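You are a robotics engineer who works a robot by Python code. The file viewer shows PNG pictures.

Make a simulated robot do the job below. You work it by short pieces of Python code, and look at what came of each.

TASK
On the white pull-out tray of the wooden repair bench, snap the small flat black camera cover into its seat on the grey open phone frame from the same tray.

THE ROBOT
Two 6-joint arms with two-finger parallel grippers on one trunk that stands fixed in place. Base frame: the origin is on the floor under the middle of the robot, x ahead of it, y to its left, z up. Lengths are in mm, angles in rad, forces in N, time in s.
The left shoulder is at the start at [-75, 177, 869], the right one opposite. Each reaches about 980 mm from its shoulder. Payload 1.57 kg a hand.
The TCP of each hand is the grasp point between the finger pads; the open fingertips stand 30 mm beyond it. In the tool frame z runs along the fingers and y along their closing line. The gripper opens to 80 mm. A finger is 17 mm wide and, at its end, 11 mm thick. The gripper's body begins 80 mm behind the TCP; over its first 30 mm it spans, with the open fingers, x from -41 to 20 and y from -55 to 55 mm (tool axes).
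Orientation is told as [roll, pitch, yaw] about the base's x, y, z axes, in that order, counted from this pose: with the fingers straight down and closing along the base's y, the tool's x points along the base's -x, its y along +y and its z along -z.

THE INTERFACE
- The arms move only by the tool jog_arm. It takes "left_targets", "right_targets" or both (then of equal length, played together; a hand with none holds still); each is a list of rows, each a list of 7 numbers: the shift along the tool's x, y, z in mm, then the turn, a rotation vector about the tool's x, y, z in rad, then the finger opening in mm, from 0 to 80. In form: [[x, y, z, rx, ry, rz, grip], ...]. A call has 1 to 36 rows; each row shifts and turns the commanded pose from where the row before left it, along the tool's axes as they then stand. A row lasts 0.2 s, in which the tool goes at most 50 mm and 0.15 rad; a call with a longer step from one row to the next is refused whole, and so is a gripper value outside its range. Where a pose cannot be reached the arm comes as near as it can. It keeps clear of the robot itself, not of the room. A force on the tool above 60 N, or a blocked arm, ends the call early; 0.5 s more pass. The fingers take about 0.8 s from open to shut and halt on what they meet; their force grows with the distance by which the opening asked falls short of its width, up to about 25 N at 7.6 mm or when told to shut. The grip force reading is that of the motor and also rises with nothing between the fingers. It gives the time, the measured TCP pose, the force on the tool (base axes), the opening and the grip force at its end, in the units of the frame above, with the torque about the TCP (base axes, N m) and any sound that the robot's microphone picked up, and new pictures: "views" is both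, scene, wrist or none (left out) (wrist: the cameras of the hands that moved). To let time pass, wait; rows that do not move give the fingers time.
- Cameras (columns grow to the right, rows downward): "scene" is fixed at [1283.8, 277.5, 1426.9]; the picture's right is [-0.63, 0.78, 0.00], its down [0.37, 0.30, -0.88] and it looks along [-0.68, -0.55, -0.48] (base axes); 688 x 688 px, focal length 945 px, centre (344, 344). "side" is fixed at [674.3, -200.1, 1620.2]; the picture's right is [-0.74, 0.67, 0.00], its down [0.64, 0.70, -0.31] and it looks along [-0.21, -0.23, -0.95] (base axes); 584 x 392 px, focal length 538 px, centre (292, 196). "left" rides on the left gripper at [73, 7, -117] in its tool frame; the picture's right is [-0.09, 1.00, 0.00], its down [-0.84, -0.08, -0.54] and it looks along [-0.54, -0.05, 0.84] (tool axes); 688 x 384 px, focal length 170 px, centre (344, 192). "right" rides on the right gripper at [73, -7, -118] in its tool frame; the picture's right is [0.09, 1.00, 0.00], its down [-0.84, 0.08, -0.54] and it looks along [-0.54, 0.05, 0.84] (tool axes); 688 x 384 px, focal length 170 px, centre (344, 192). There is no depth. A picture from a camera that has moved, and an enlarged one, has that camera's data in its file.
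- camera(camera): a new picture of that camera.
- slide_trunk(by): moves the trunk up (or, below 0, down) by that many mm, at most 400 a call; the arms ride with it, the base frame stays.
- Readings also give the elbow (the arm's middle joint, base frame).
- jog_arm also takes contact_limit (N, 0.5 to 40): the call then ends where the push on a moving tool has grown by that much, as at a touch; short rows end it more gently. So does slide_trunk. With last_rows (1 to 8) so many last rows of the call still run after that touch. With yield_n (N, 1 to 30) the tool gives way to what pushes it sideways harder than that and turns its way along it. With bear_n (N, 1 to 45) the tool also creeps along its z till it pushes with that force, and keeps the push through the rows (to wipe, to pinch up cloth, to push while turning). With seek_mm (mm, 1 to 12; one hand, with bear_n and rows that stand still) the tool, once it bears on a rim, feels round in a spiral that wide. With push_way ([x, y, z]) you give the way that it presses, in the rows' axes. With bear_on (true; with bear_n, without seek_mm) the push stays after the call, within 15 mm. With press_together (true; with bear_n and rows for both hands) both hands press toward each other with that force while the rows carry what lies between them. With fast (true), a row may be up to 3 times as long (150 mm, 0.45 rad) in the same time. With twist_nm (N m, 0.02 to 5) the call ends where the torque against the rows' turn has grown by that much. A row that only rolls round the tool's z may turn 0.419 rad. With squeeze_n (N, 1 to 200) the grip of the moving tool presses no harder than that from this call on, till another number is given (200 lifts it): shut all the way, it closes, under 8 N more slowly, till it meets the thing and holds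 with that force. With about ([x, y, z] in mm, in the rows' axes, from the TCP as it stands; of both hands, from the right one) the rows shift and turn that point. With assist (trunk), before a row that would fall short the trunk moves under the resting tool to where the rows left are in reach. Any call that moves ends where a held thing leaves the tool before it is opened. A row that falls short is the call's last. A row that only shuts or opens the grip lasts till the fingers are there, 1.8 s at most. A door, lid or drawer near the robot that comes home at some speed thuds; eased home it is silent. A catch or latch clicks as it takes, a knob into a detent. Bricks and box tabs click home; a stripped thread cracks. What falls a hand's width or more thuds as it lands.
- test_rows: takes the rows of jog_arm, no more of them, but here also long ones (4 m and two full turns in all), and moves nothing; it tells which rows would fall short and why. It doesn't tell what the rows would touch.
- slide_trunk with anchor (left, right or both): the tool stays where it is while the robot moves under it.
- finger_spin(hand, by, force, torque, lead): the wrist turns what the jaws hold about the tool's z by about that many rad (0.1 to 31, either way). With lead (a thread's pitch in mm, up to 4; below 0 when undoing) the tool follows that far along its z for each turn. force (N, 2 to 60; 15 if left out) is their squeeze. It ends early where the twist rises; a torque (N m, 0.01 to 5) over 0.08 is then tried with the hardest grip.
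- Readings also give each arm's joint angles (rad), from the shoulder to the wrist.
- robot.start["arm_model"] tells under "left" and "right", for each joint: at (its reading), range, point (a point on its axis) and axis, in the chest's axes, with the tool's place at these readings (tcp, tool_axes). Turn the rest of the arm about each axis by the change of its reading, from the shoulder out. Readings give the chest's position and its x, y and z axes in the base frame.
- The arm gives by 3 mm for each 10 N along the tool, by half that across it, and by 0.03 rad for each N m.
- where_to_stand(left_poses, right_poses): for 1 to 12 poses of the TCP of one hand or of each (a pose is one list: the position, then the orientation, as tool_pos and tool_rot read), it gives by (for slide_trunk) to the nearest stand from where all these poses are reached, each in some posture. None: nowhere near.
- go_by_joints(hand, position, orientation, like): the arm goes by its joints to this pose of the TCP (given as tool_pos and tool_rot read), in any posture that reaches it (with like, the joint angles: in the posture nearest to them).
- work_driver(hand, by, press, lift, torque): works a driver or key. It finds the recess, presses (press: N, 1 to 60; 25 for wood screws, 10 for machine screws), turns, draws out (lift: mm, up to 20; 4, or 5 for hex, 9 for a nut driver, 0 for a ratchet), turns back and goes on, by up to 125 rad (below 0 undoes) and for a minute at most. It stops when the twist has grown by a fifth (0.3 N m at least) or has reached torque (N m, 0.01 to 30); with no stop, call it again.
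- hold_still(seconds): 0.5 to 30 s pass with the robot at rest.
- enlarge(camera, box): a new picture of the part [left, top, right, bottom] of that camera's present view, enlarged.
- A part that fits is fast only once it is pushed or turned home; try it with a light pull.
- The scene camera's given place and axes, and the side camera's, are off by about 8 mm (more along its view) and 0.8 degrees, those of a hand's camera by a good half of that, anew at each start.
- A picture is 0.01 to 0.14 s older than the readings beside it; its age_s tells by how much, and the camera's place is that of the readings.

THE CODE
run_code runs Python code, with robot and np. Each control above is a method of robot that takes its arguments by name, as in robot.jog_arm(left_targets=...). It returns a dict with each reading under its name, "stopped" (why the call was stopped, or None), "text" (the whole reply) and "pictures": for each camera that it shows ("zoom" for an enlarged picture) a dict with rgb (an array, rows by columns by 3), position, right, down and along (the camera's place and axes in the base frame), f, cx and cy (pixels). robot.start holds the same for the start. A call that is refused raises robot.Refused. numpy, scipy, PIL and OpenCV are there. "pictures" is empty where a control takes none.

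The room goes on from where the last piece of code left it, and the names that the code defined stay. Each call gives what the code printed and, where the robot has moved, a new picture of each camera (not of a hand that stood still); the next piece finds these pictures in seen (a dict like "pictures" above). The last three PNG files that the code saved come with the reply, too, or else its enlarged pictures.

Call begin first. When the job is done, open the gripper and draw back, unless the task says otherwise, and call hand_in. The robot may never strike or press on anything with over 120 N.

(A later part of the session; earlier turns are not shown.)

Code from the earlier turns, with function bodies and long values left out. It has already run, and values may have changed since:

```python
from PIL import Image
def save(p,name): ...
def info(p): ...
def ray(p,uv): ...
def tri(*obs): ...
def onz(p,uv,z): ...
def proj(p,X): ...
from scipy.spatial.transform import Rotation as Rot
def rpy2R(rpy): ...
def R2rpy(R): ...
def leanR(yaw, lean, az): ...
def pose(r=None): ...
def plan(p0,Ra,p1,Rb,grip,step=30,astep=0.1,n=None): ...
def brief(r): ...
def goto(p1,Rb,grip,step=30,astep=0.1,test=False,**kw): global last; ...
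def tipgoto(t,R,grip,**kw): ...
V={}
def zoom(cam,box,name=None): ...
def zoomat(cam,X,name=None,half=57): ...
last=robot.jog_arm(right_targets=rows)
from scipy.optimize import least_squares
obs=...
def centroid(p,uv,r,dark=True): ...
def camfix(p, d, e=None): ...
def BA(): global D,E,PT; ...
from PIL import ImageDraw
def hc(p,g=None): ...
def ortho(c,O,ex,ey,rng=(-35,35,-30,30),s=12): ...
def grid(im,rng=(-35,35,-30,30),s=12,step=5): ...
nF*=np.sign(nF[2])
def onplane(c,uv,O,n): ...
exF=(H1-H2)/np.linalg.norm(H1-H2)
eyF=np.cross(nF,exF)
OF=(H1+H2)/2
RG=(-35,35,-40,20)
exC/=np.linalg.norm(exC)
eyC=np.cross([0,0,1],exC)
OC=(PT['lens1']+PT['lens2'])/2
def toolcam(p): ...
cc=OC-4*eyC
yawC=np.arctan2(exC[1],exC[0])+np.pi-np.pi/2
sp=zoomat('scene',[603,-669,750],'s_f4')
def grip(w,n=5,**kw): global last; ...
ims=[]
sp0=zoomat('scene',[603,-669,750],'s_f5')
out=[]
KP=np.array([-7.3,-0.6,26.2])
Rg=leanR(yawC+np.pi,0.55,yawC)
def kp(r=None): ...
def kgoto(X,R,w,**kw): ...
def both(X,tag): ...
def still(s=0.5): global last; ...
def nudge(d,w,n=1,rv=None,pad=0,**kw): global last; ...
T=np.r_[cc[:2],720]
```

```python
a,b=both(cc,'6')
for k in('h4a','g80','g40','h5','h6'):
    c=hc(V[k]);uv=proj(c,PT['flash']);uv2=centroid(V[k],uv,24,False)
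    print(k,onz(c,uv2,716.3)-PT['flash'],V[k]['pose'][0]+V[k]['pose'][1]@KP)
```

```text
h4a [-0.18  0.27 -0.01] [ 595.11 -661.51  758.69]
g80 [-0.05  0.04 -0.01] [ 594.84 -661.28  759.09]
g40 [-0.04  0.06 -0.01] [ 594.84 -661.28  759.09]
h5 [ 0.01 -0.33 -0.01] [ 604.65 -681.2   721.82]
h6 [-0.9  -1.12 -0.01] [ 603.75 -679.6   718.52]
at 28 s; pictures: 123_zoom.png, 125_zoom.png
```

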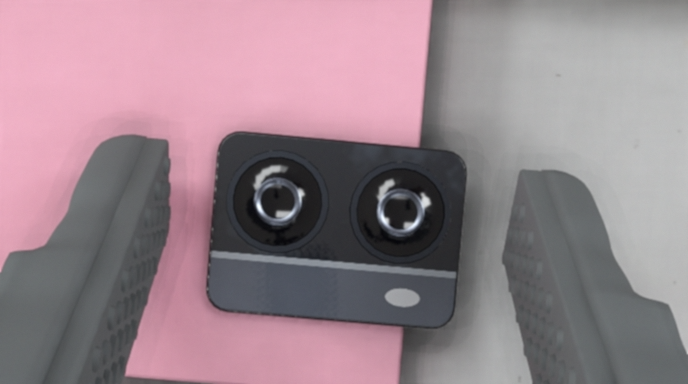

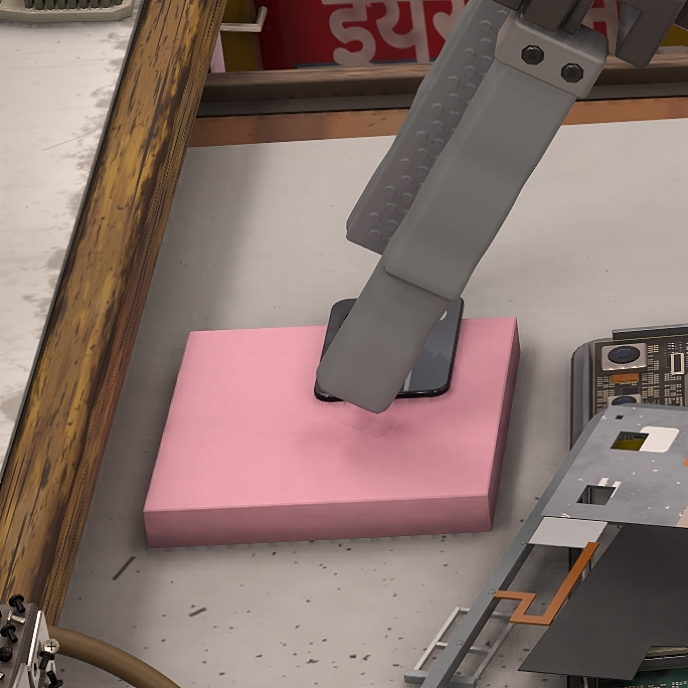

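```python
for k in('h1a','h1b','h2a','h2c','h3a','h3b','h4a','g80','g40','g0','h5','h6'):
    p=V[k];t,R=p['pose'];print(k,p['position'],R.T@(np.array(p['position'])-t),np.round(R.T@np.array(p['along']),4).tolist(),np.round(R.T@np.array(p['right']),4).tolist(),p['f'],p['cx'],p['cy'])
for k in('h5','h6'):
    c=hc(V[k]);uv=proj(c,PT['flash']);print(uv,centroid(V[k],uv,24,False))
```

```text
h1a [ 488.9 -524.9  888.4] [  73.89   -6.31 -117.38] [-0.5404, 0.0503, 0.8399] [0.091, 0.9959, -0.001] 1015.6 293.1 580.9
h1b [ 488.9 -524.9  888.4] [  73.89   -6.31 -117.38] [-0.5404, 0.0503, 0.8399] [0.091, 0.9959, -0.001] 1015.6 53.8 850.1
h2a [ 485.2 -546.2  818.5] [  72.44   -7.46 -118.17] [-0.5395, 0.0478, 0.8407] [0.091, 0.9959, 0.0016] 1018.6 362.0 594.0
h2c [ 485.2 -546.2  818.5] [  72.44   -7.46 -118.17] [-0.5395, 0.0478, 0.8407] [0.091, 0.9959, 0.0016] 1015.6 -35.9 760.3
h3a [ 601.7 -569.1  930. ] [  72.55   -5.74 -117.99] [-0.5384, 0.0499, 0.8413] [0.0917, 0.9957, -0.0003] 1018.6 350.0 240.0
h3b [ 601.7 -569.1  930. ] [  72.55   -5.74 -117.99] [-0.5384, 0.0499, 0.8413] [0.0917, 0.9957, -0.0003] 1018.6 140.0 630.0
h4a [ 592.3 -646.9  924.7] [  73.4    -8.15 -119.44] [-0.5396, 0.0505, 0.8404] [0.0929, 0.9956, -0.0002] 1018.6 350.0 300.0
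g80 [ 591.9 -646.7  925.1] [  73.31   -8.42 -119.47] [-0.5389, 0.0526, 0.8407] [0.091, 0.9958, -0.004] 1015.6 347.0 293.7
g40 [ 591.9 -646.7  925.1] [  73.31   -8.42 -119.47] [-0.5388, 0.0525, 0.8408] [0.0909, 0.9958, -0.0039] 1015.6 347.0 293.7
g0 [ 591.9 -646.7  925.1] [  73.31   -8.42 -119.47] [-0.5388, 0.0525, 0.8408] [0.0909, 0.9958, -0.0039] 1015.6 347.0 293.7
h5 [ 603.8 -670.7  886. ] [  71.28   -7.19 -118.18] [-0.5371, 0.05, 0.842] [0.0938, 0.9956, 0.0007] 1015.6 347.0 293.7
h6 [ 602.  -670.8  884.5] [  72.69   -5.35 -119.43] [-0.5384, 0.0505, 0.8412] [0.0924, 0.9957, -0.0007] 1015.6 347.0 293.7
[400.63 307.01] (np.float64(402.040206185567), np.float64(305.759793814433))
[393.92 297.92] (np.float64(402.26720647773277), np.float64(297.7226720647773))
at 28 s; pictures: none, as the robot has not moved
```

```python
nudge([0.6,-0.6,0],54,n=1,pad=1)
nudge([0,0,-7.5],54,n=30,contact_limit=2.5)
print(last['text'])
still(1)
a,b=both(cc,'7')
```

```text
nudge [ 0.6 -0.6  0. ] moved [ 0.4 -1.3  1.2] kp [ 604.15 -680.9   719.72] F [0.7, 0.5, 0.5] rpy [0.002, 0.547, 2.364] w 54.0 gf 0.1 None []
nudge [ 0.   0.  -7.5] moved [-0.66  1.74 -5.5 ] kp [ 603.49 -679.16  714.23] F [-0.1, 0.0, 0.5] rpy [0.0, 0.547, 2.364] w 54.0 gf 0.0 stopped in row 26 (right hand): the force on the tool changed by as much as was asked; the commanded pose now lies on the row's line, as far along as the tool got ["stopped in row 26 (right hand): the force on the tool changed by as much as was asked; the commanded pose now lies on the row's line, as far along as the tool got"]
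time_s: 34.6
left_tool_pos: [469.1, -56.2, 1055.7]
left_tool_rot: [0.0, 0.0, 0.001]
left_wrist_force: [-0.3, 0.0, -0.7]
left_wrist_torque: [-0.01, -0.03, -0.02]
left_gripper_width: 79.9
left_grip_force: 0.1
left_joint angles: [-0.456, 0.358, 0.0, 1.349, -0.072, 1.426, 0.461]
left_elbow: [94.2, 124.3, 1265.3]
right_tool_pos: [597.8, -674.4, 740.4]
right_tool_rot: [0.0, 0.547, 2.364]
right_wrist_force: [-0.1, 0.0, 0.5]
right_wrist_torque: [-0.03, -0.01, 0.0]
right_gripper_width: 54.0
right_grip_force: 0.0
right_joint angles: [0.627, 1.126, 0.0, 1.866, -0.002, 0.899, -2.958]
right_elbow: [206.7, -356.7, 1069.8]
right joints allow a turn about the tool's z of: [5.934, 0.0]
trunk travel left (down, up): [-250.0, 78.0]
chest position: [-92.3, 0.4, 970.7]
chest axes: [[0.9871, 0.0, -0.1603], [0.0, 1.0, 0.0], [0.1603, 0.0, 0.9871]]
stopped in row 26 (right hand): the force on the tool changed by as much as was asked; the commanded pose now lies on the row's line, as far along as the tool got
still kp [ 603.55 -679.2   714.22] F [0.5, 1.0, -0.4] T [-0.01, 0.0, -0.03] rpy [0.002, 0.547, 2.364] w 54.0 gf 0.1
at 36 s; pictures: scene, right, side, 129_zoom.png, 131_zoom.png
```

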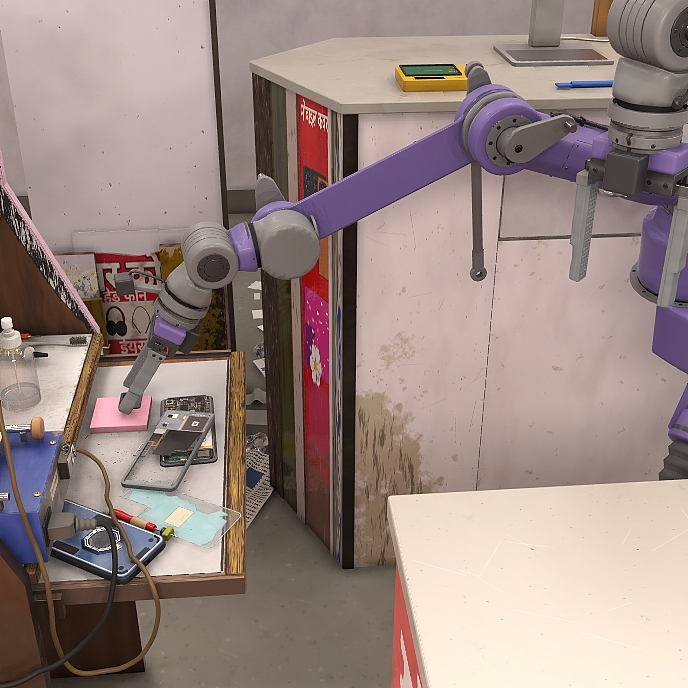

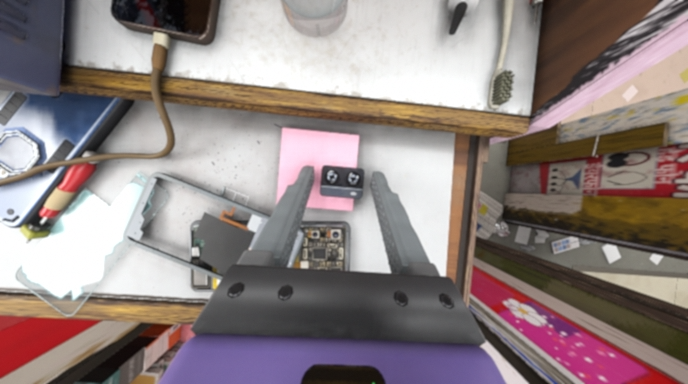

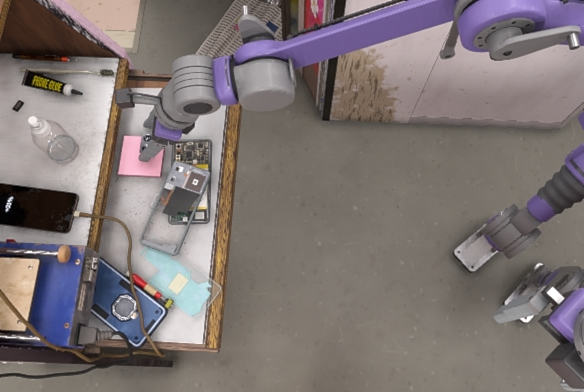

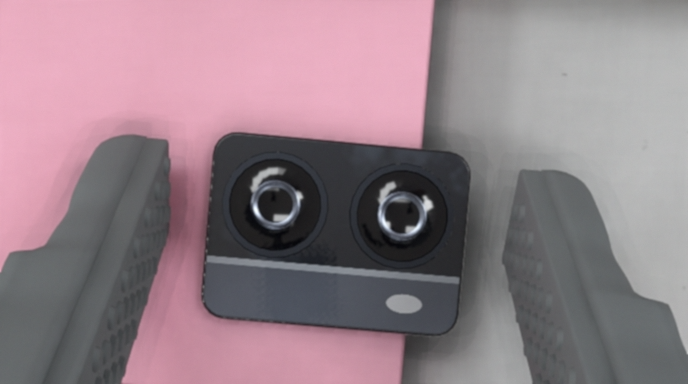

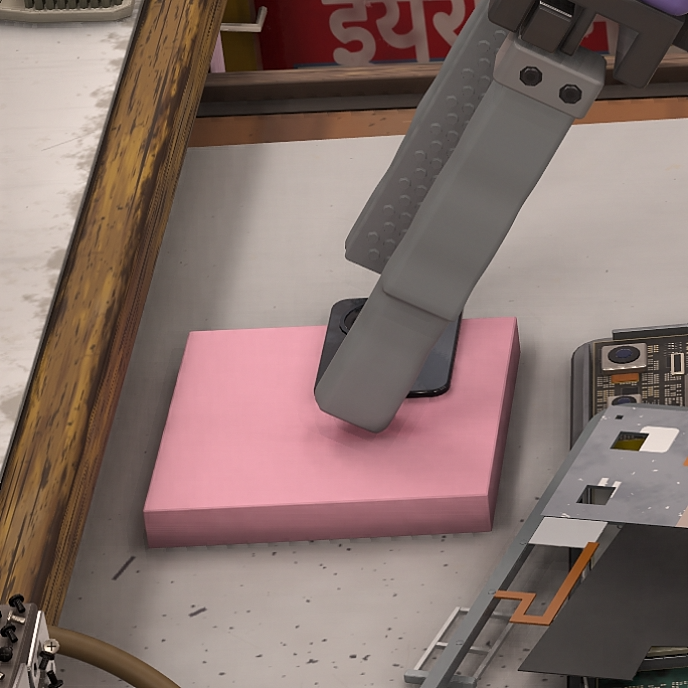

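```python
grip(46,n=3)
grip(0,n=8,squeeze_n=8)
still(1)
a,b=both(cc,'8')
```

```text
t 36.6 tcp [ 597.9 -674.4  740.5] tip [ 608.98 -685.39  714.88] rpy [0.002, 0.547, 2.364] F [-0.2, 0.6, -0.1] T [0.03, -0.02, 0.02] w 46.1 gf 0.1 q [0.627, 1.126, 0.0, 1.866, -0.002, 0.899, -2.958] stopped None
  >> ["right joints allow a turn about the tool's z of: [5.934, 0.0]"]
t 38.8 tcp [ 597.9 -674.4  740.5] tip [ 608.98 -685.39  714.88] rpy [0.002, 0.547, 2.364] F [-0.2, 0.5, 1.2] T [0.01, -0.01, 0.01] w 42.3 gf 7.4 q [0.627, 1.126, 0.0, 1.866, -0.002, 0.899, -2.958] stopped None
  >> ["right joints allow a turn about the tool's z of: [5.934, 0.0]"]
still kp [ 603.55 -679.2   714.32] F [0.6, -0.8, -0.1] T [-0.01, -0.01, 0.04] rpy [0.002, 0.547, 2.364] w 42.3 gf 7.3
at 40 s; pictures: scene, right, side, 136_zoom.png, 138_zoom.png
```

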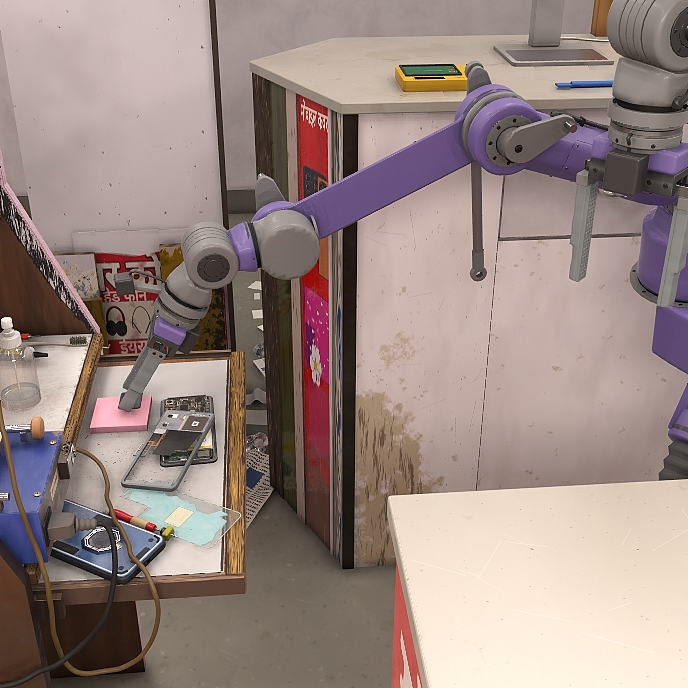

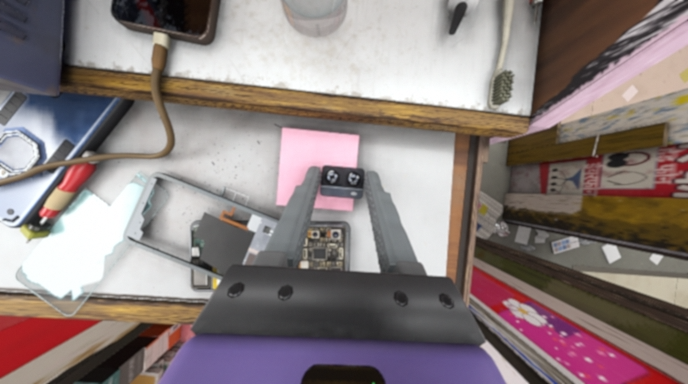

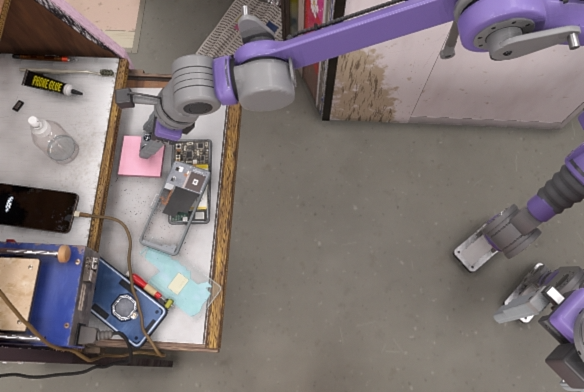

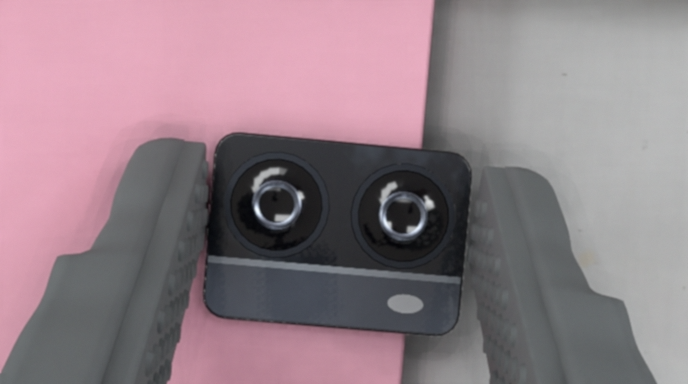

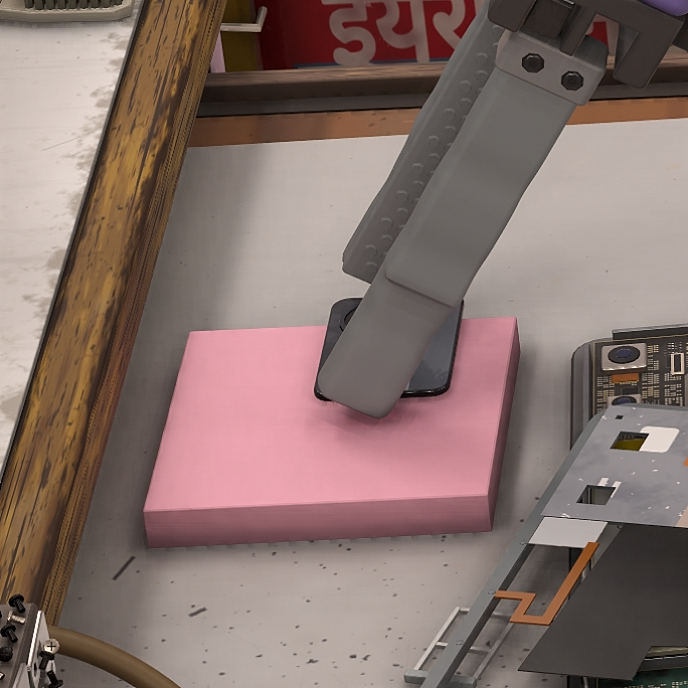

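```python
nudge([0,0,6],0,n=6,pad=2)
a,b=both(cc,'9')
```

```text
nudge [0. 0. 6.] moved [-1.1 -0.9  5.3] kp [ 602.45 -680.1   719.62] F [-0.2, 0.2, -0.2] rpy [0.002, 0.547, 2.364] w 42.3 gf 6.8 None []
at 42 s; pictures: scene, right, side, 141_zoom.png, 143_zoom.png
```

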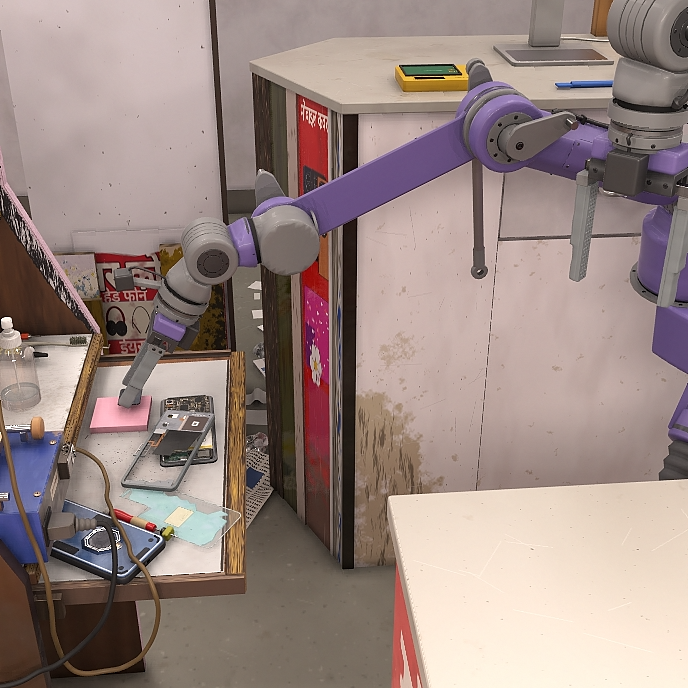

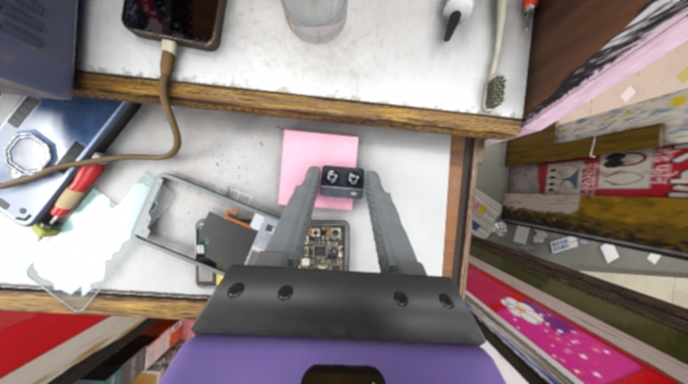

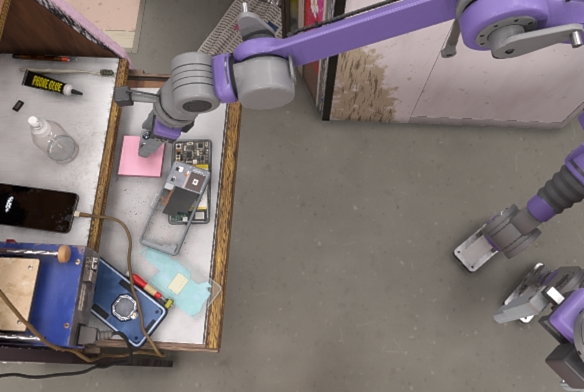

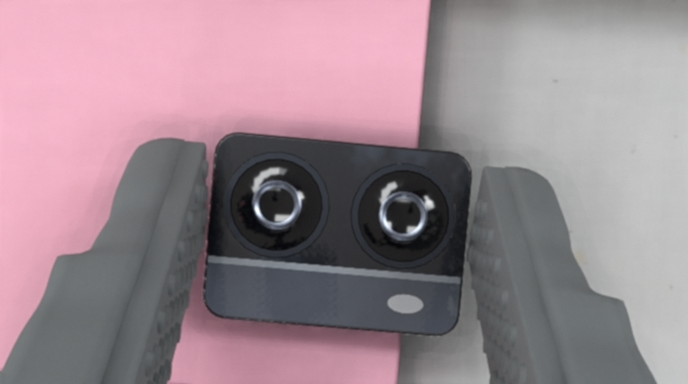

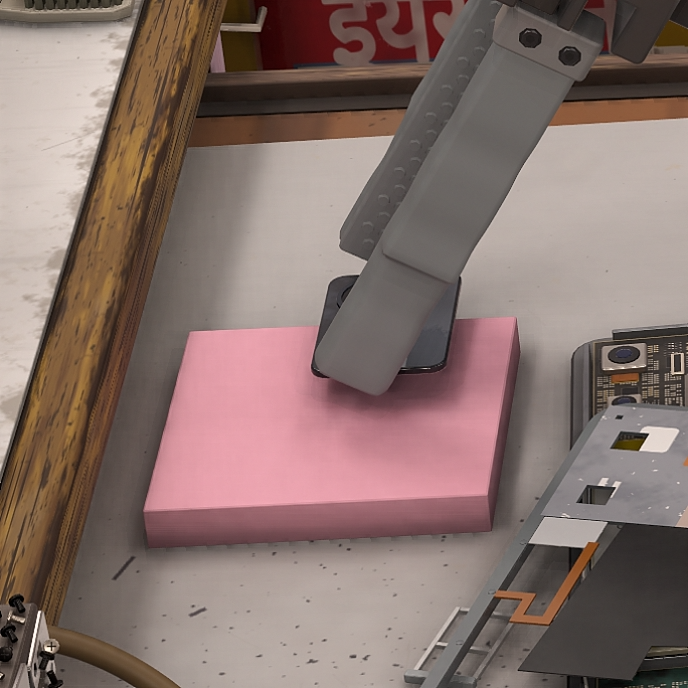

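```python
FC=np.c_[exC,eyC,[0,0,1]];FS=np.c_[exF,eyF,nF]
Rgr=V['h8']['pose'][1]
Rt=FS@FC.T@Rgr
print(R2rpy(Rt))
seatc=OF-4*eyF
nudge([0,0,20],0,n=6)
kgoto(np.r_[seatc[:2],742],Rt,0,step=8,astep=0.03,test=True)
kgoto(np.r_[seatc[:2],742],Rt,0,step=8,astep=0.03)
nudge(seatc+12*nF-kp(),0,n=6,pad=2,contact_limit=3)
a,b=both(seatc,'10')
zoom('right',[286,165,401,229],'h10b')
```

```text
[0.05 0.5  2.09]
nudge [ 0.  0. 20.] moved [ 0.  -0.4 19.6] kp [ 602.45 -680.5   739.22] F [0.6, 0.2, 0.5] rpy [0.002, 0.547, 2.364] w 42.3 gf 7.6 None []
every row is in reach
t 45.8 tcp [ 601.5 -588.6  768.4] tip [ 607.52 -601.68  742.08] rpy [0.041, 0.499, 2.088] F [-0.2, -0.3, -0.4] T [0.0, -0.02, 0.03] w 42.3 gf 6.9 q [0.476, 0.986, 0.0, 1.873, -0.271, 1.044, -2.445] stopped None
  >> ["right joints allow a turn about the tool's z of: [5.411, -0.524]"]
   kp [ 604.12 -594.16  741.9 ] err [ 1.25  0.81 -0.1 ] rot err [0.003, -0.0053, -0.0013]
nudge [ -0.56  -1.08 -11.97] moved [ -0.79  -0.59 -10.9 ] kp [ 603.33 -594.76  731.  ] F [-0.7, 0.8, -0.1] rpy [0.041, 0.499, 2.09] w 42.3 gf 7.6 None []
at 48 s; pictures: scene, right, side, 149_zoom.png, 151_zoom.png, 152_zoom.png
```

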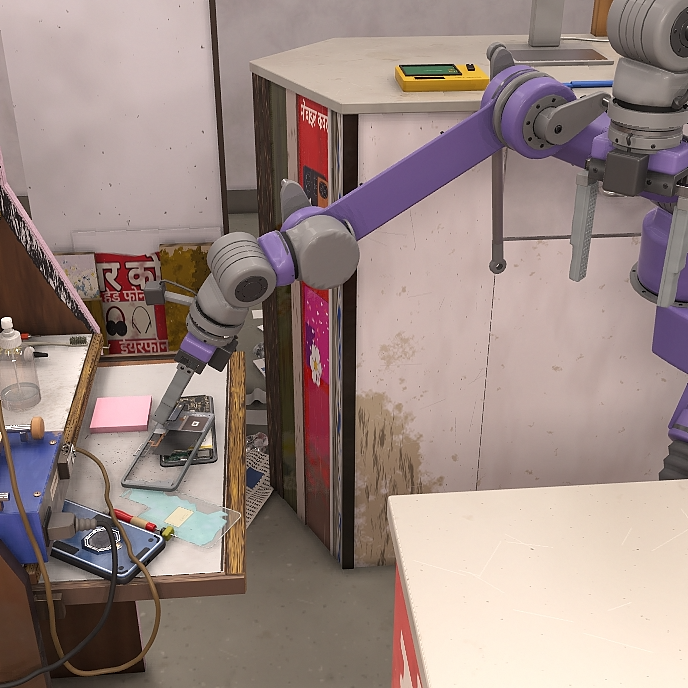

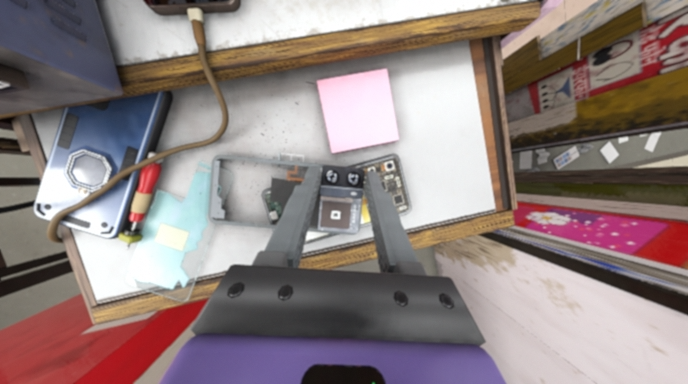

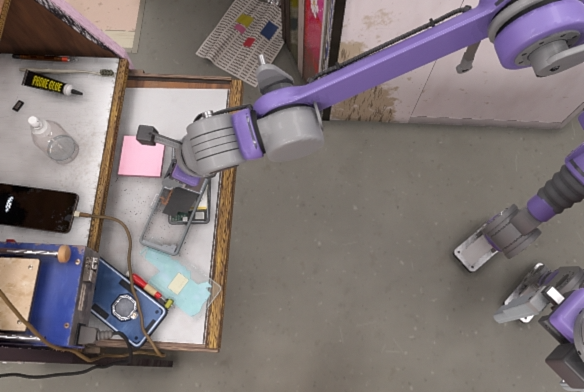

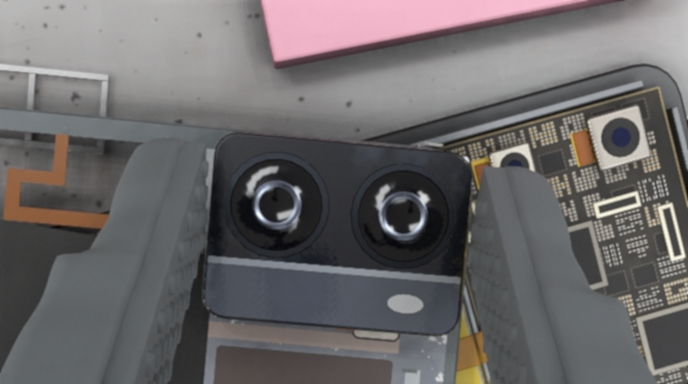

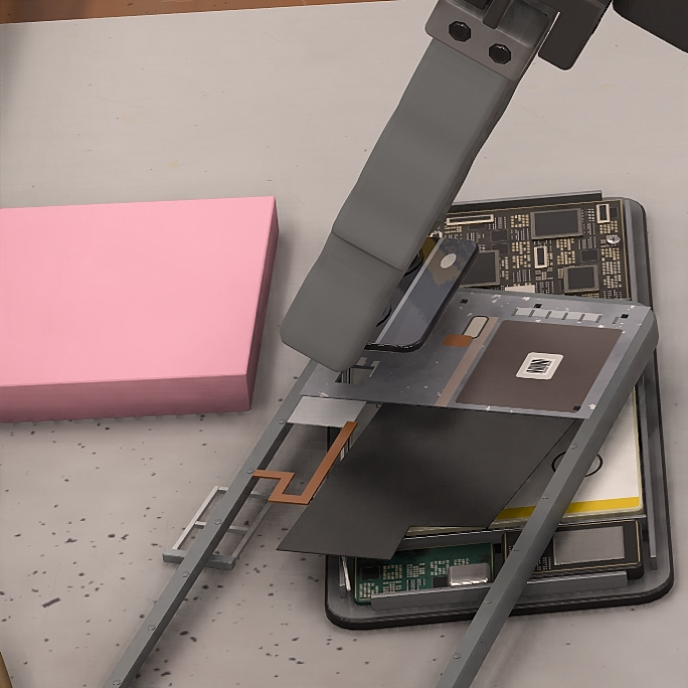

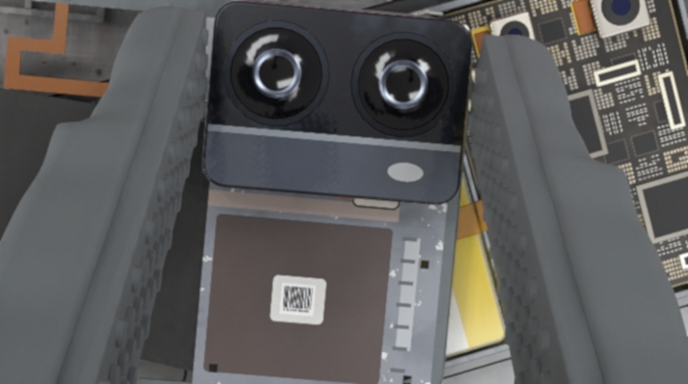

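```python
def arr(p): return np.asarray(p['rgb']).astype(np.uint8)
# cover features in the camera's own axes (it has not shifted since the grasp)
c7=hc(V['h8']);A7=np.c_[c7['right'],c7['down'],c7['along']]
nC=A7.T@np.array([0,0,1.])           # cover normal in camera axes
def camray(p,uv): return np.array([(uv[0]-p['cx'])/p['f'],(uv[1]-p['cy'])/p['f'],1.])
# photometric fit of the cover's pose in the camera against the earlier top view
refC=hc(V['h4a'],'h4');refF=hc(V['h3a'],'h3')
from scipy.ndimage import map_coordinates,gaussian_filter
def gray(p,s=1.2): return gaussian_filter(arr(p).astype(float).mean(2),s)
def projn(c,X):
    v=X-np.array(c['position']);w=v@np.array(c['along'])
    return np.c_[c['cx']+c['f']*(v@np.array(c['right']))/w,c['cy']+c['f']*(v@np.array(c['down']))/w]
def samp(g,uv): return map_coordinates(g,[uv[:,1]-.5,uv[:,0]-.5],order=1,mode='nearest')
def moved(c,e,ctr):
    Q=Rot.from_rotvec(e[3:]).as_matrix();q=dict(c)
    q.update(position=ctr+Q@(np.array(c['position'])-ctr)+e[:3],right=Q@c['right'],down=Q@c['down'],along=Q@c['along']);return q
def patch(O,ex,ey,x0,x1,y0,y1,st=0.25):
    xs,ys=np.meshgrid(np.arange(x0,x1,st),np.arange(y0,y1,st));return O+xs.reshape(-1,1)*ex+ys.reshape(-1,1)*ey
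def fitcam(p,ref,X,ctr,e0=None,c0=None,tilt=0.004):
    c0=c0 or hc(p);e=np.zeros(6) if e0 is None else np.array(e0,float)
    for s in(8,4,2,1.2):
        g=gray(p,s);t=samp(gray(ref,s*0.85),projn(ref,X));t=(t-t.mean())/t.std()
        def f(e):
            a=samp(g,projn(moved(c0,e,ctr),X));a=(a-a.mean())/a.std()
            return np.r_[(a-t)*30/np.sqrt(len(X))*5,e[3:5]/tilt,e[5]/0.05]
        r=least_squares(f,e,x_scale=[1,1,1,.01,.01,.01],loss='soft_l1');e=r.x
    return moved(c0,e,ctr),e,np.sqrt(np.mean(r.fun[:-3]**2))*np.sqrt(len(X))/150
XF=patch(OF,exF,eyF,-18,22.5,-60,-27)
def plate(): return zoom('right',[286,176,401,240])
pl=plate()
cF,e,rms=fitcam(pl,refF,XF,OF-40*eyF);print(e,np.round(e[3:],4),rms)
def withintr(c,p):
    q=dict(p);q.update({k:c[k] for k in('position','right','down','along')});return q
c10=withintr(cF,V['h10'])
for k,uv in(('pc1',(621,138)),('padBR',(276,63))):print(k,proj(c10,PT[k]),uv)
XC=np.r_[patch(OC,exC,eyC,-20,20,-18,-8.8)]
cC,e,rms=fitcam(V['h8'],refC,XC,OC);print(e,np.round(e[3:],4),rms)
for k,uv in(('lens1',(403,215)),('lens2',(276,204)),('flash',centroid(V['h8'],(405,303),24,False))):print(k,proj(cC,PT[k]),uv)
```

```text
[-1.53 -0.45 -0.03  0.    0.    0.  ] [0. 0. 0.] 0.18844711568599115
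pc1 [620.51 137.13] (621, 138)
padBR [275.98  62.04] (276, 63)
[ 0.52  0.89  6.49  0.   -0.    0.  ] [ 0. -0.  0.] 0.3441717440032549
lens1 [403.52 218.22] (403, 215)
lens2 [280.53 207.27] (276, 204)
flash [404.76 303.75] (np.float64(405.2896749521989), np.float64(303.9091778202677))
at 48 s; pictures: 154_zoom.png
```

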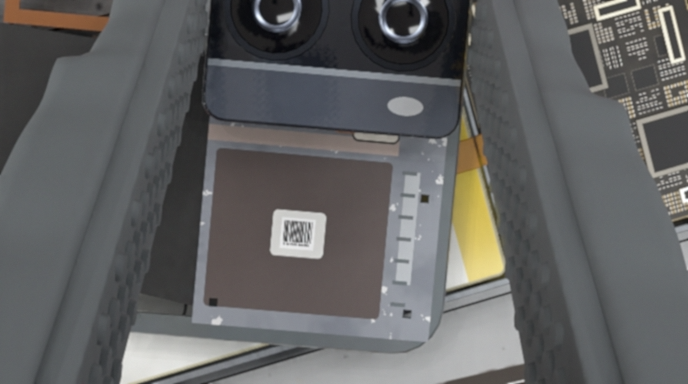

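```python
def ringc(p,uv,r0=19,r1=27):
    g=gray(p,1.0);th=np.linspace(0,2*np.pi,72,endpoint=False)
    best=None
    for du in np.arange(-4,4.1,.25):
        for dv in np.arange(-4,4.1,.25):
            for r in np.arange(r0,r1,.5):
                s=np.minimum(samp(g,np.c_[uv[0]+du+r*np.cos(th),uv[1]+dv+r*np.sin(th)]),130).mean()
                if best is None or s>best[0]:best=(s,uv[0]+du,uv[1]+dv,r)
    return best[1:3]
l1=ringc(V['h4a'],(426,152),14,22);l2=ringc(V['h4a'],(326,146),14,22)
L1=onz(refC,l1,716.2);L2=onz(refC,l2,716.2);FL=onz(refC,obs['h4a']['flash'],716.2)
print(l1,l2,L1,L2,np.linalg.norm(L1-L2),FC.T@(L1-OC),FC.T@(L2-OC))
def fitcover(p,guess=((403,215),(276,204),(405,303))):
    u=[ringc(p,guess[0]),ringc(p,guess[1]),centroid(p,guess[2],24,False)]
    c0=withintr(hc(V['h8']),p)
    f=lambda e:np.r_[np.ravel(projn(moved(c0,e,OC),np.array([L1,L2,FL]))-np.array(u))/0.4,e[3:5]/0.004]
    r=least_squares(f,np.zeros(6));print('cover fit',r.x,r.fun[:6]*.4,u);return moved(c0,r.x,OC)
cC=fitcover(V['h10'])
def axes(c): return np.c_[c['right'],c['down'],c['along']]
OL=(L1+L2)/2
def cover_in_seat(cF,cC):
    Q=axes(cF)@axes(cC).T
    P=np.array(cF['position'])+Q@(OL-np.array(cC['position']))
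    d=FS.T@(P-OF);rv=Rot.from_matrix(FS.T@Q@FC).as_rotvec()
    print('lens mid in seat frame',d,'turn',np.round(rv,4).tolist());return d,rv
d,rv=cover_in_seat(cF,cC)
grid(ortho(cC,OL,exC,eyC,RG),RG).save('o_cover.png')
```

```text
(np.float64(425.75), np.float64(151.5)) (np.float64(326.25), np.float64(145.5)) [ 598.19 -690.35  716.2 ] [ 612.99 -675.39  716.2 ] 21.048444142739054 [10.38  0.18  0.03] [-10.67   0.1    0.03]
cover fit [ 0.17  0.74  1.63  0.   -0.    0.01] [ 0.12  0.45 -0.23 -0.11  0.11 -0.35] [(np.float64(403.0), np.float64(214.25)), (np.float64(277.25), np.float64(203.5)), (np.float64(405.29238095238094), np.float64(303.91333333333336))]
lens mid in seat frame [ 1.69 -0.8  14.24] turn [-0.0056, 0.0034, -0.0034]
at 48 s; pictures: o_cover.png
```

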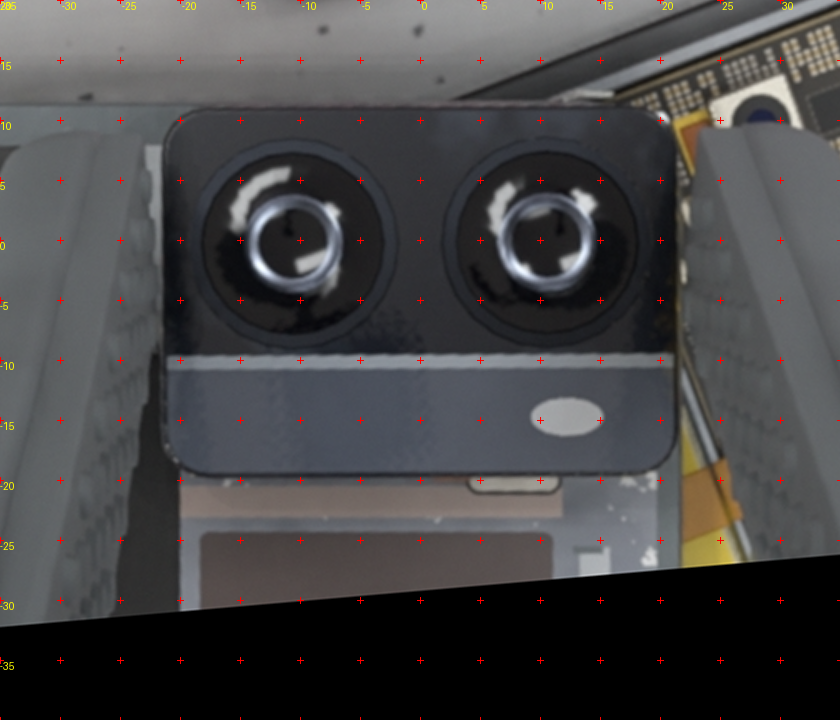

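```python
def measure(tag):
    global cF,cC
    a=zoom('right',[286,143,401,207],'h'+tag);pl=zoom('right',[286,176,401,240],'p'+tag)
    cF,e,rms=fitcam(pl,refF,XF,OF-40*eyF);print('frame fit',e,rms)
    cC=fitcover(a)
    return cover_in_seat(cF,cC)
nudge(FS@np.array([-1.69,0.8,-9]),0,n=9,pad=2,contact_limit=3)
d,rv=measure('11')
zoomat('scene',seatc,'s11')
```

```text
nudge [ 1.34  0.3  -9.09] moved [ 3.  -0.4 -9. ] kp [ 606.33 -595.16  722.  ] F [0.6, 0.1, 0.1] rpy [0.041, 0.499, 2.09] w 42.3 gf 6.9 None []
frame fit [-0.66 -0.1   0.6   0.    0.    0.  ] 0.16397093845064284
cover fit [ 0.17  0.72  1.84  0.   -0.    0.  ] [ 0.18  0.51 -0.28 -0.1   0.09 -0.41] [(np.float64(402.75), np.float64(214.25)), (np.float64(277.25), np.float64(203.75)), (np.float64(405.25954198473283), np.float64(303.91603053435114))]
lens mid in seat frame [0.12 0.05 5.15] turn [-0.0034, 0.0035, -0.0017]
at 50 s; pictures: scene, right, side, 156_zoom.png, 157_zoom.png, 159_zoom.png
```

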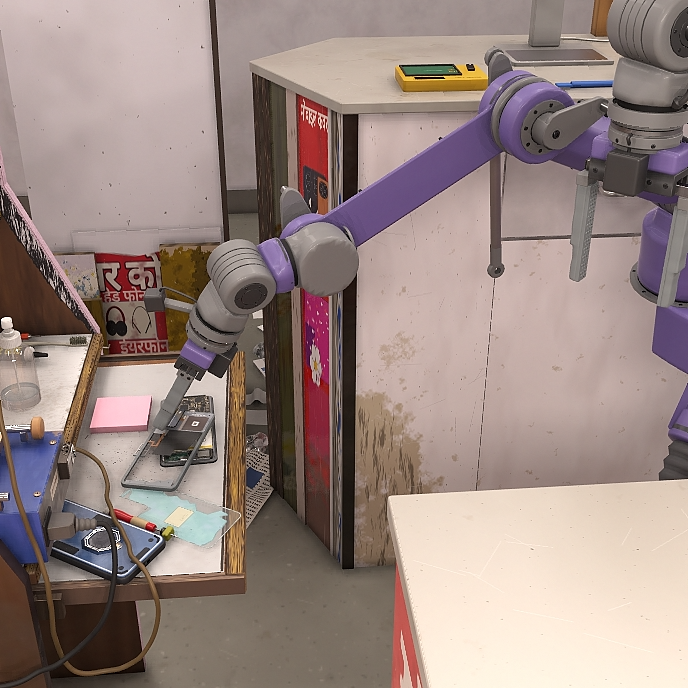

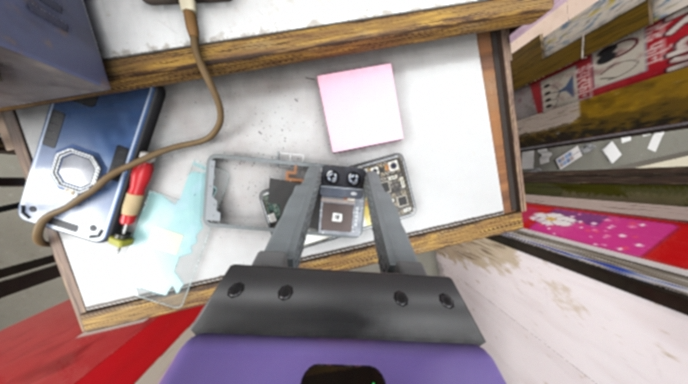

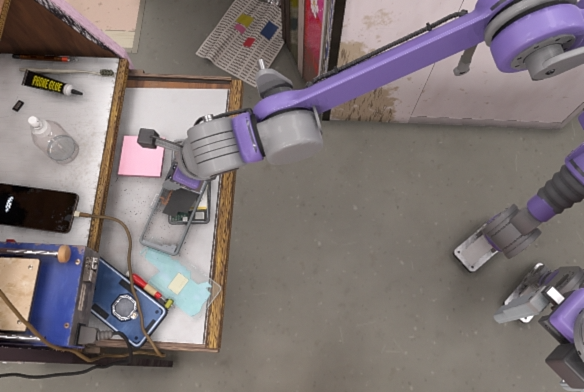

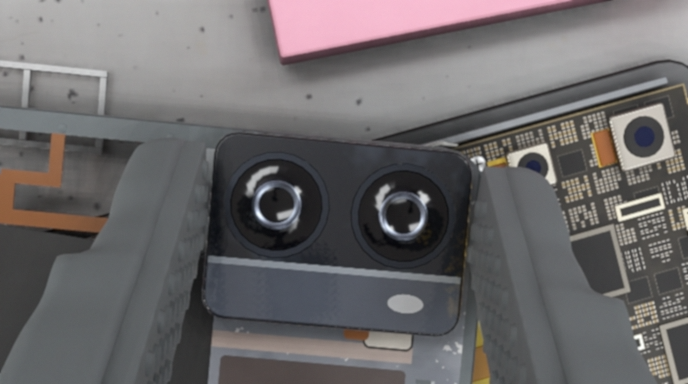

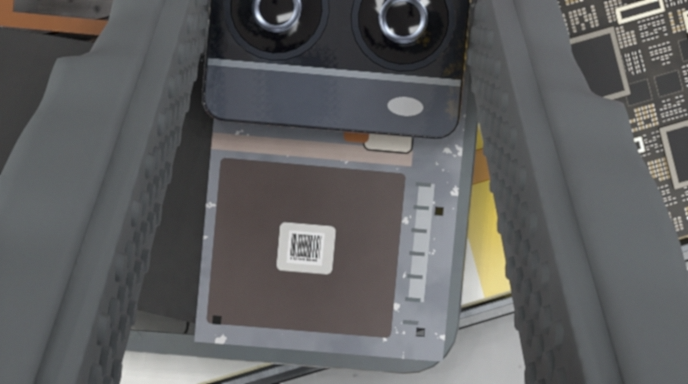

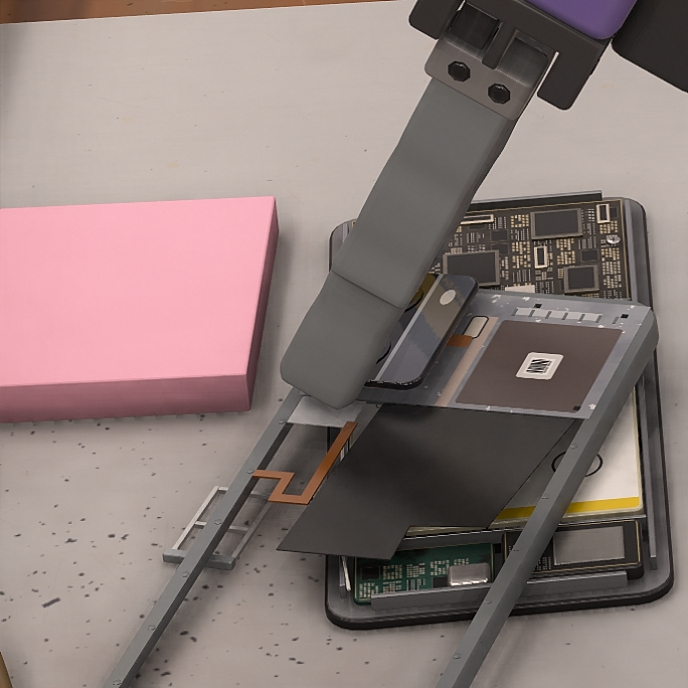

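```python
nudge(FS@np.array([-0.1,-0.03,-5]),0,n=25,contact_limit=2.5)
d,rv=measure('12')
zoomat('scene',seatc,'s12')
```

```text
nudge [-0.22  0.19 -4.99] moved [-2.2 -0.6 -3.9] kp [ 604.13 -595.76  718.1 ] F [0.6, -0.2, 0.9] rpy [0.041, 0.499, 2.09] w 42.3 gf 7.0 stopped in row 23 (right hand): the force on the tool changed by as much as was asked; the commanded pose now lies on the row's line, as far along as the tool got ['heard: snap', "stopped in row 23 (right hand): the force on the tool changed by as much as was asked; the commanded pose now lies on the row's line, as far along as the tool got"]
frame fit [-0.72  0.92  0.36  0.    0.02  0.  ] 0.1812490388560837
cover fit [ 0.19  0.76  1.71  0.   -0.    0.01] [ 0.25  0.49 -0.29 -0.06  0.04 -0.42] [(np.float64(403.0), np.float64(214.25)), (np.float64(277.5), np.float64(203.5)), (np.float64(405.49424184261034), np.float64(303.98176583493284))]
lens mid in seat frame [-0.1   0.23  0.97] turn [-0.0111, -0.0068, -0.0032]
at 55 s; pictures: scene, right, side, 162_zoom.png, 163_zoom.png, 165_zoom.png
```

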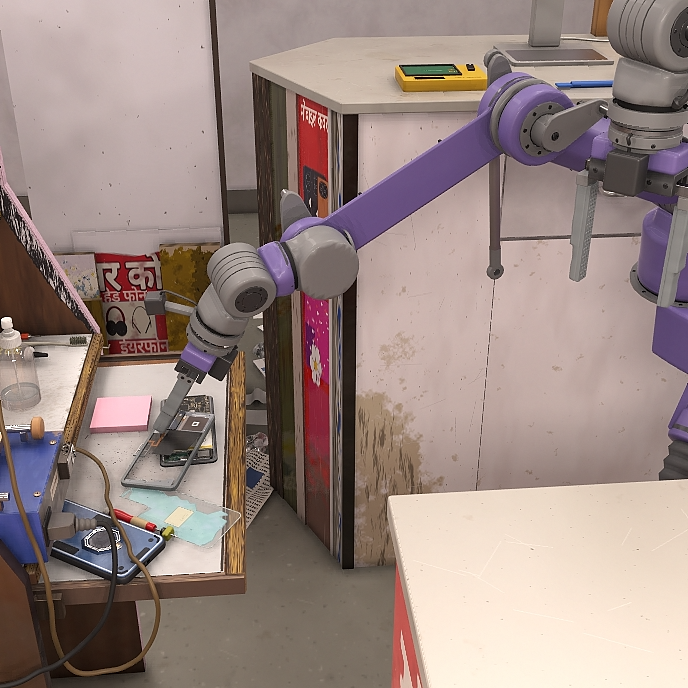

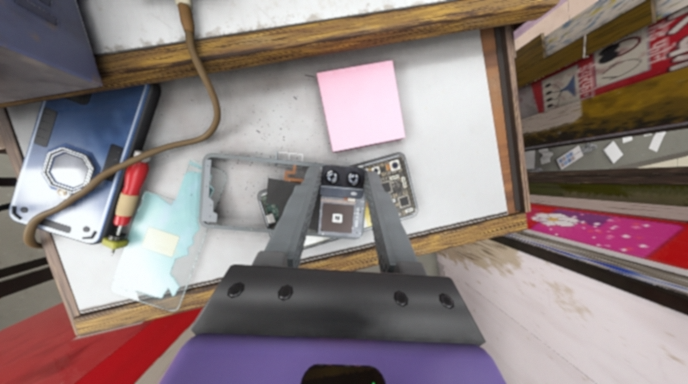

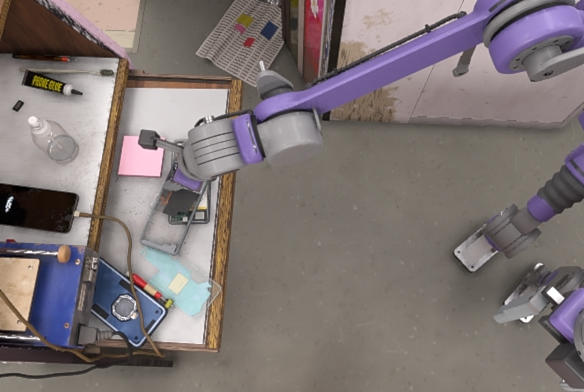

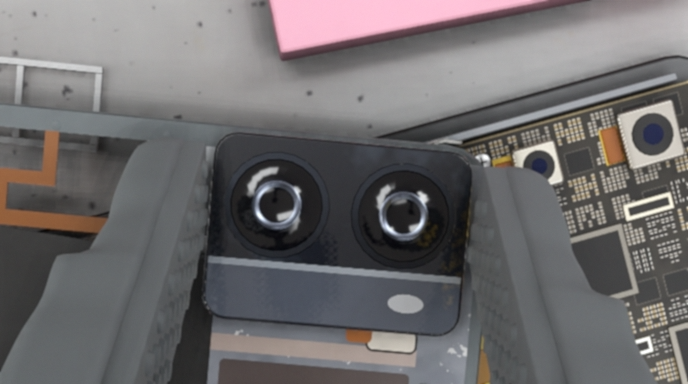

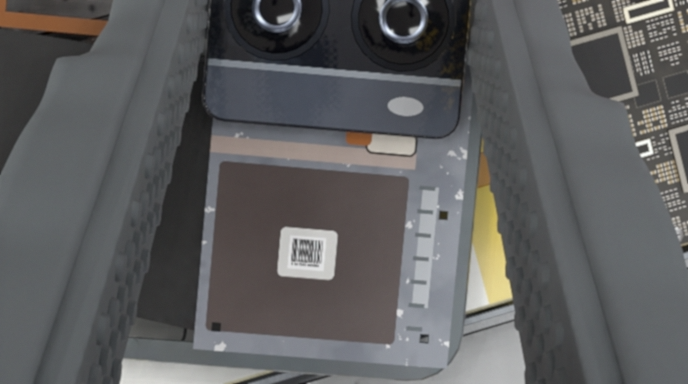

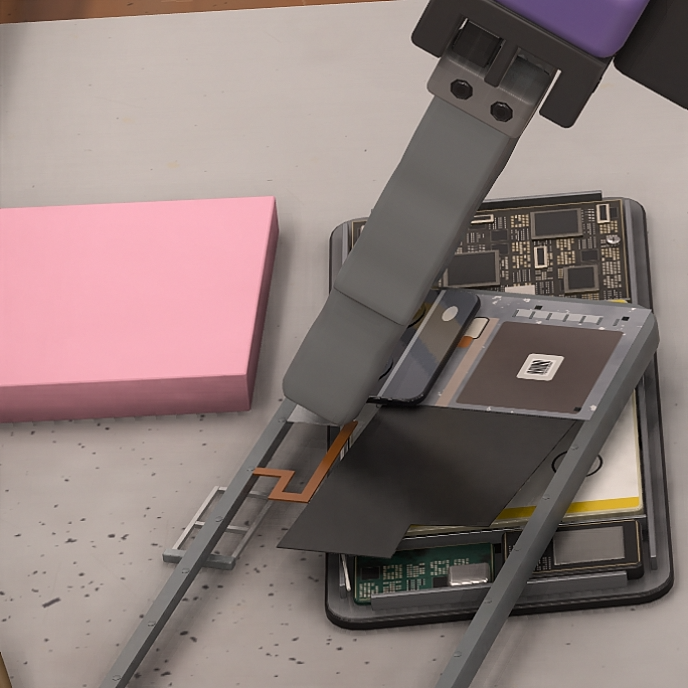

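```python
nudge(FS@np.array([0,0,2.5]),0,n=10,pad=2,contact_limit=3)
d,rv=measure('13')
zoomat('scene',seatc,'s13')
Image.fromarray(np.hstack([arr(V[k])[230:640,200:688] for k in('s11','s12','s13')])).save('cmp.png')
Image.fromarray(np.vstack([arr(V[k]) for k in('p12','p13')])).save('cmp2.png')
```

```text
nudge [ 0.15 -0.06  2.5 ] moved [-0.2  0.5  0.7] kp [ 603.93 -595.26  718.8 ] F [-0.3, 0.5, -0.1] rpy [0.041, 0.499, 2.09] w 42.3 gf 7.1 None []
frame fit [-0.88  1.31 -1.37  0.01  0.01  0.  ] 0.16840869430038402
cover fit [ 0.19  0.76  1.7   0.   -0.    0.01] [ 0.25  0.49 -0.29 -0.06  0.04 -0.43] [(np.float64(403.0), np.float64(214.25)), (np.float64(277.5), np.float64(203.5)), (np.float64(405.5), np.float64(304.0))]
lens mid in seat frame [-0.08  0.23  1.12] turn [-0.0088, -0.0029, -0.0035]
at 58 s; pictures: scene, side, cmp.png, cmp2.png
```

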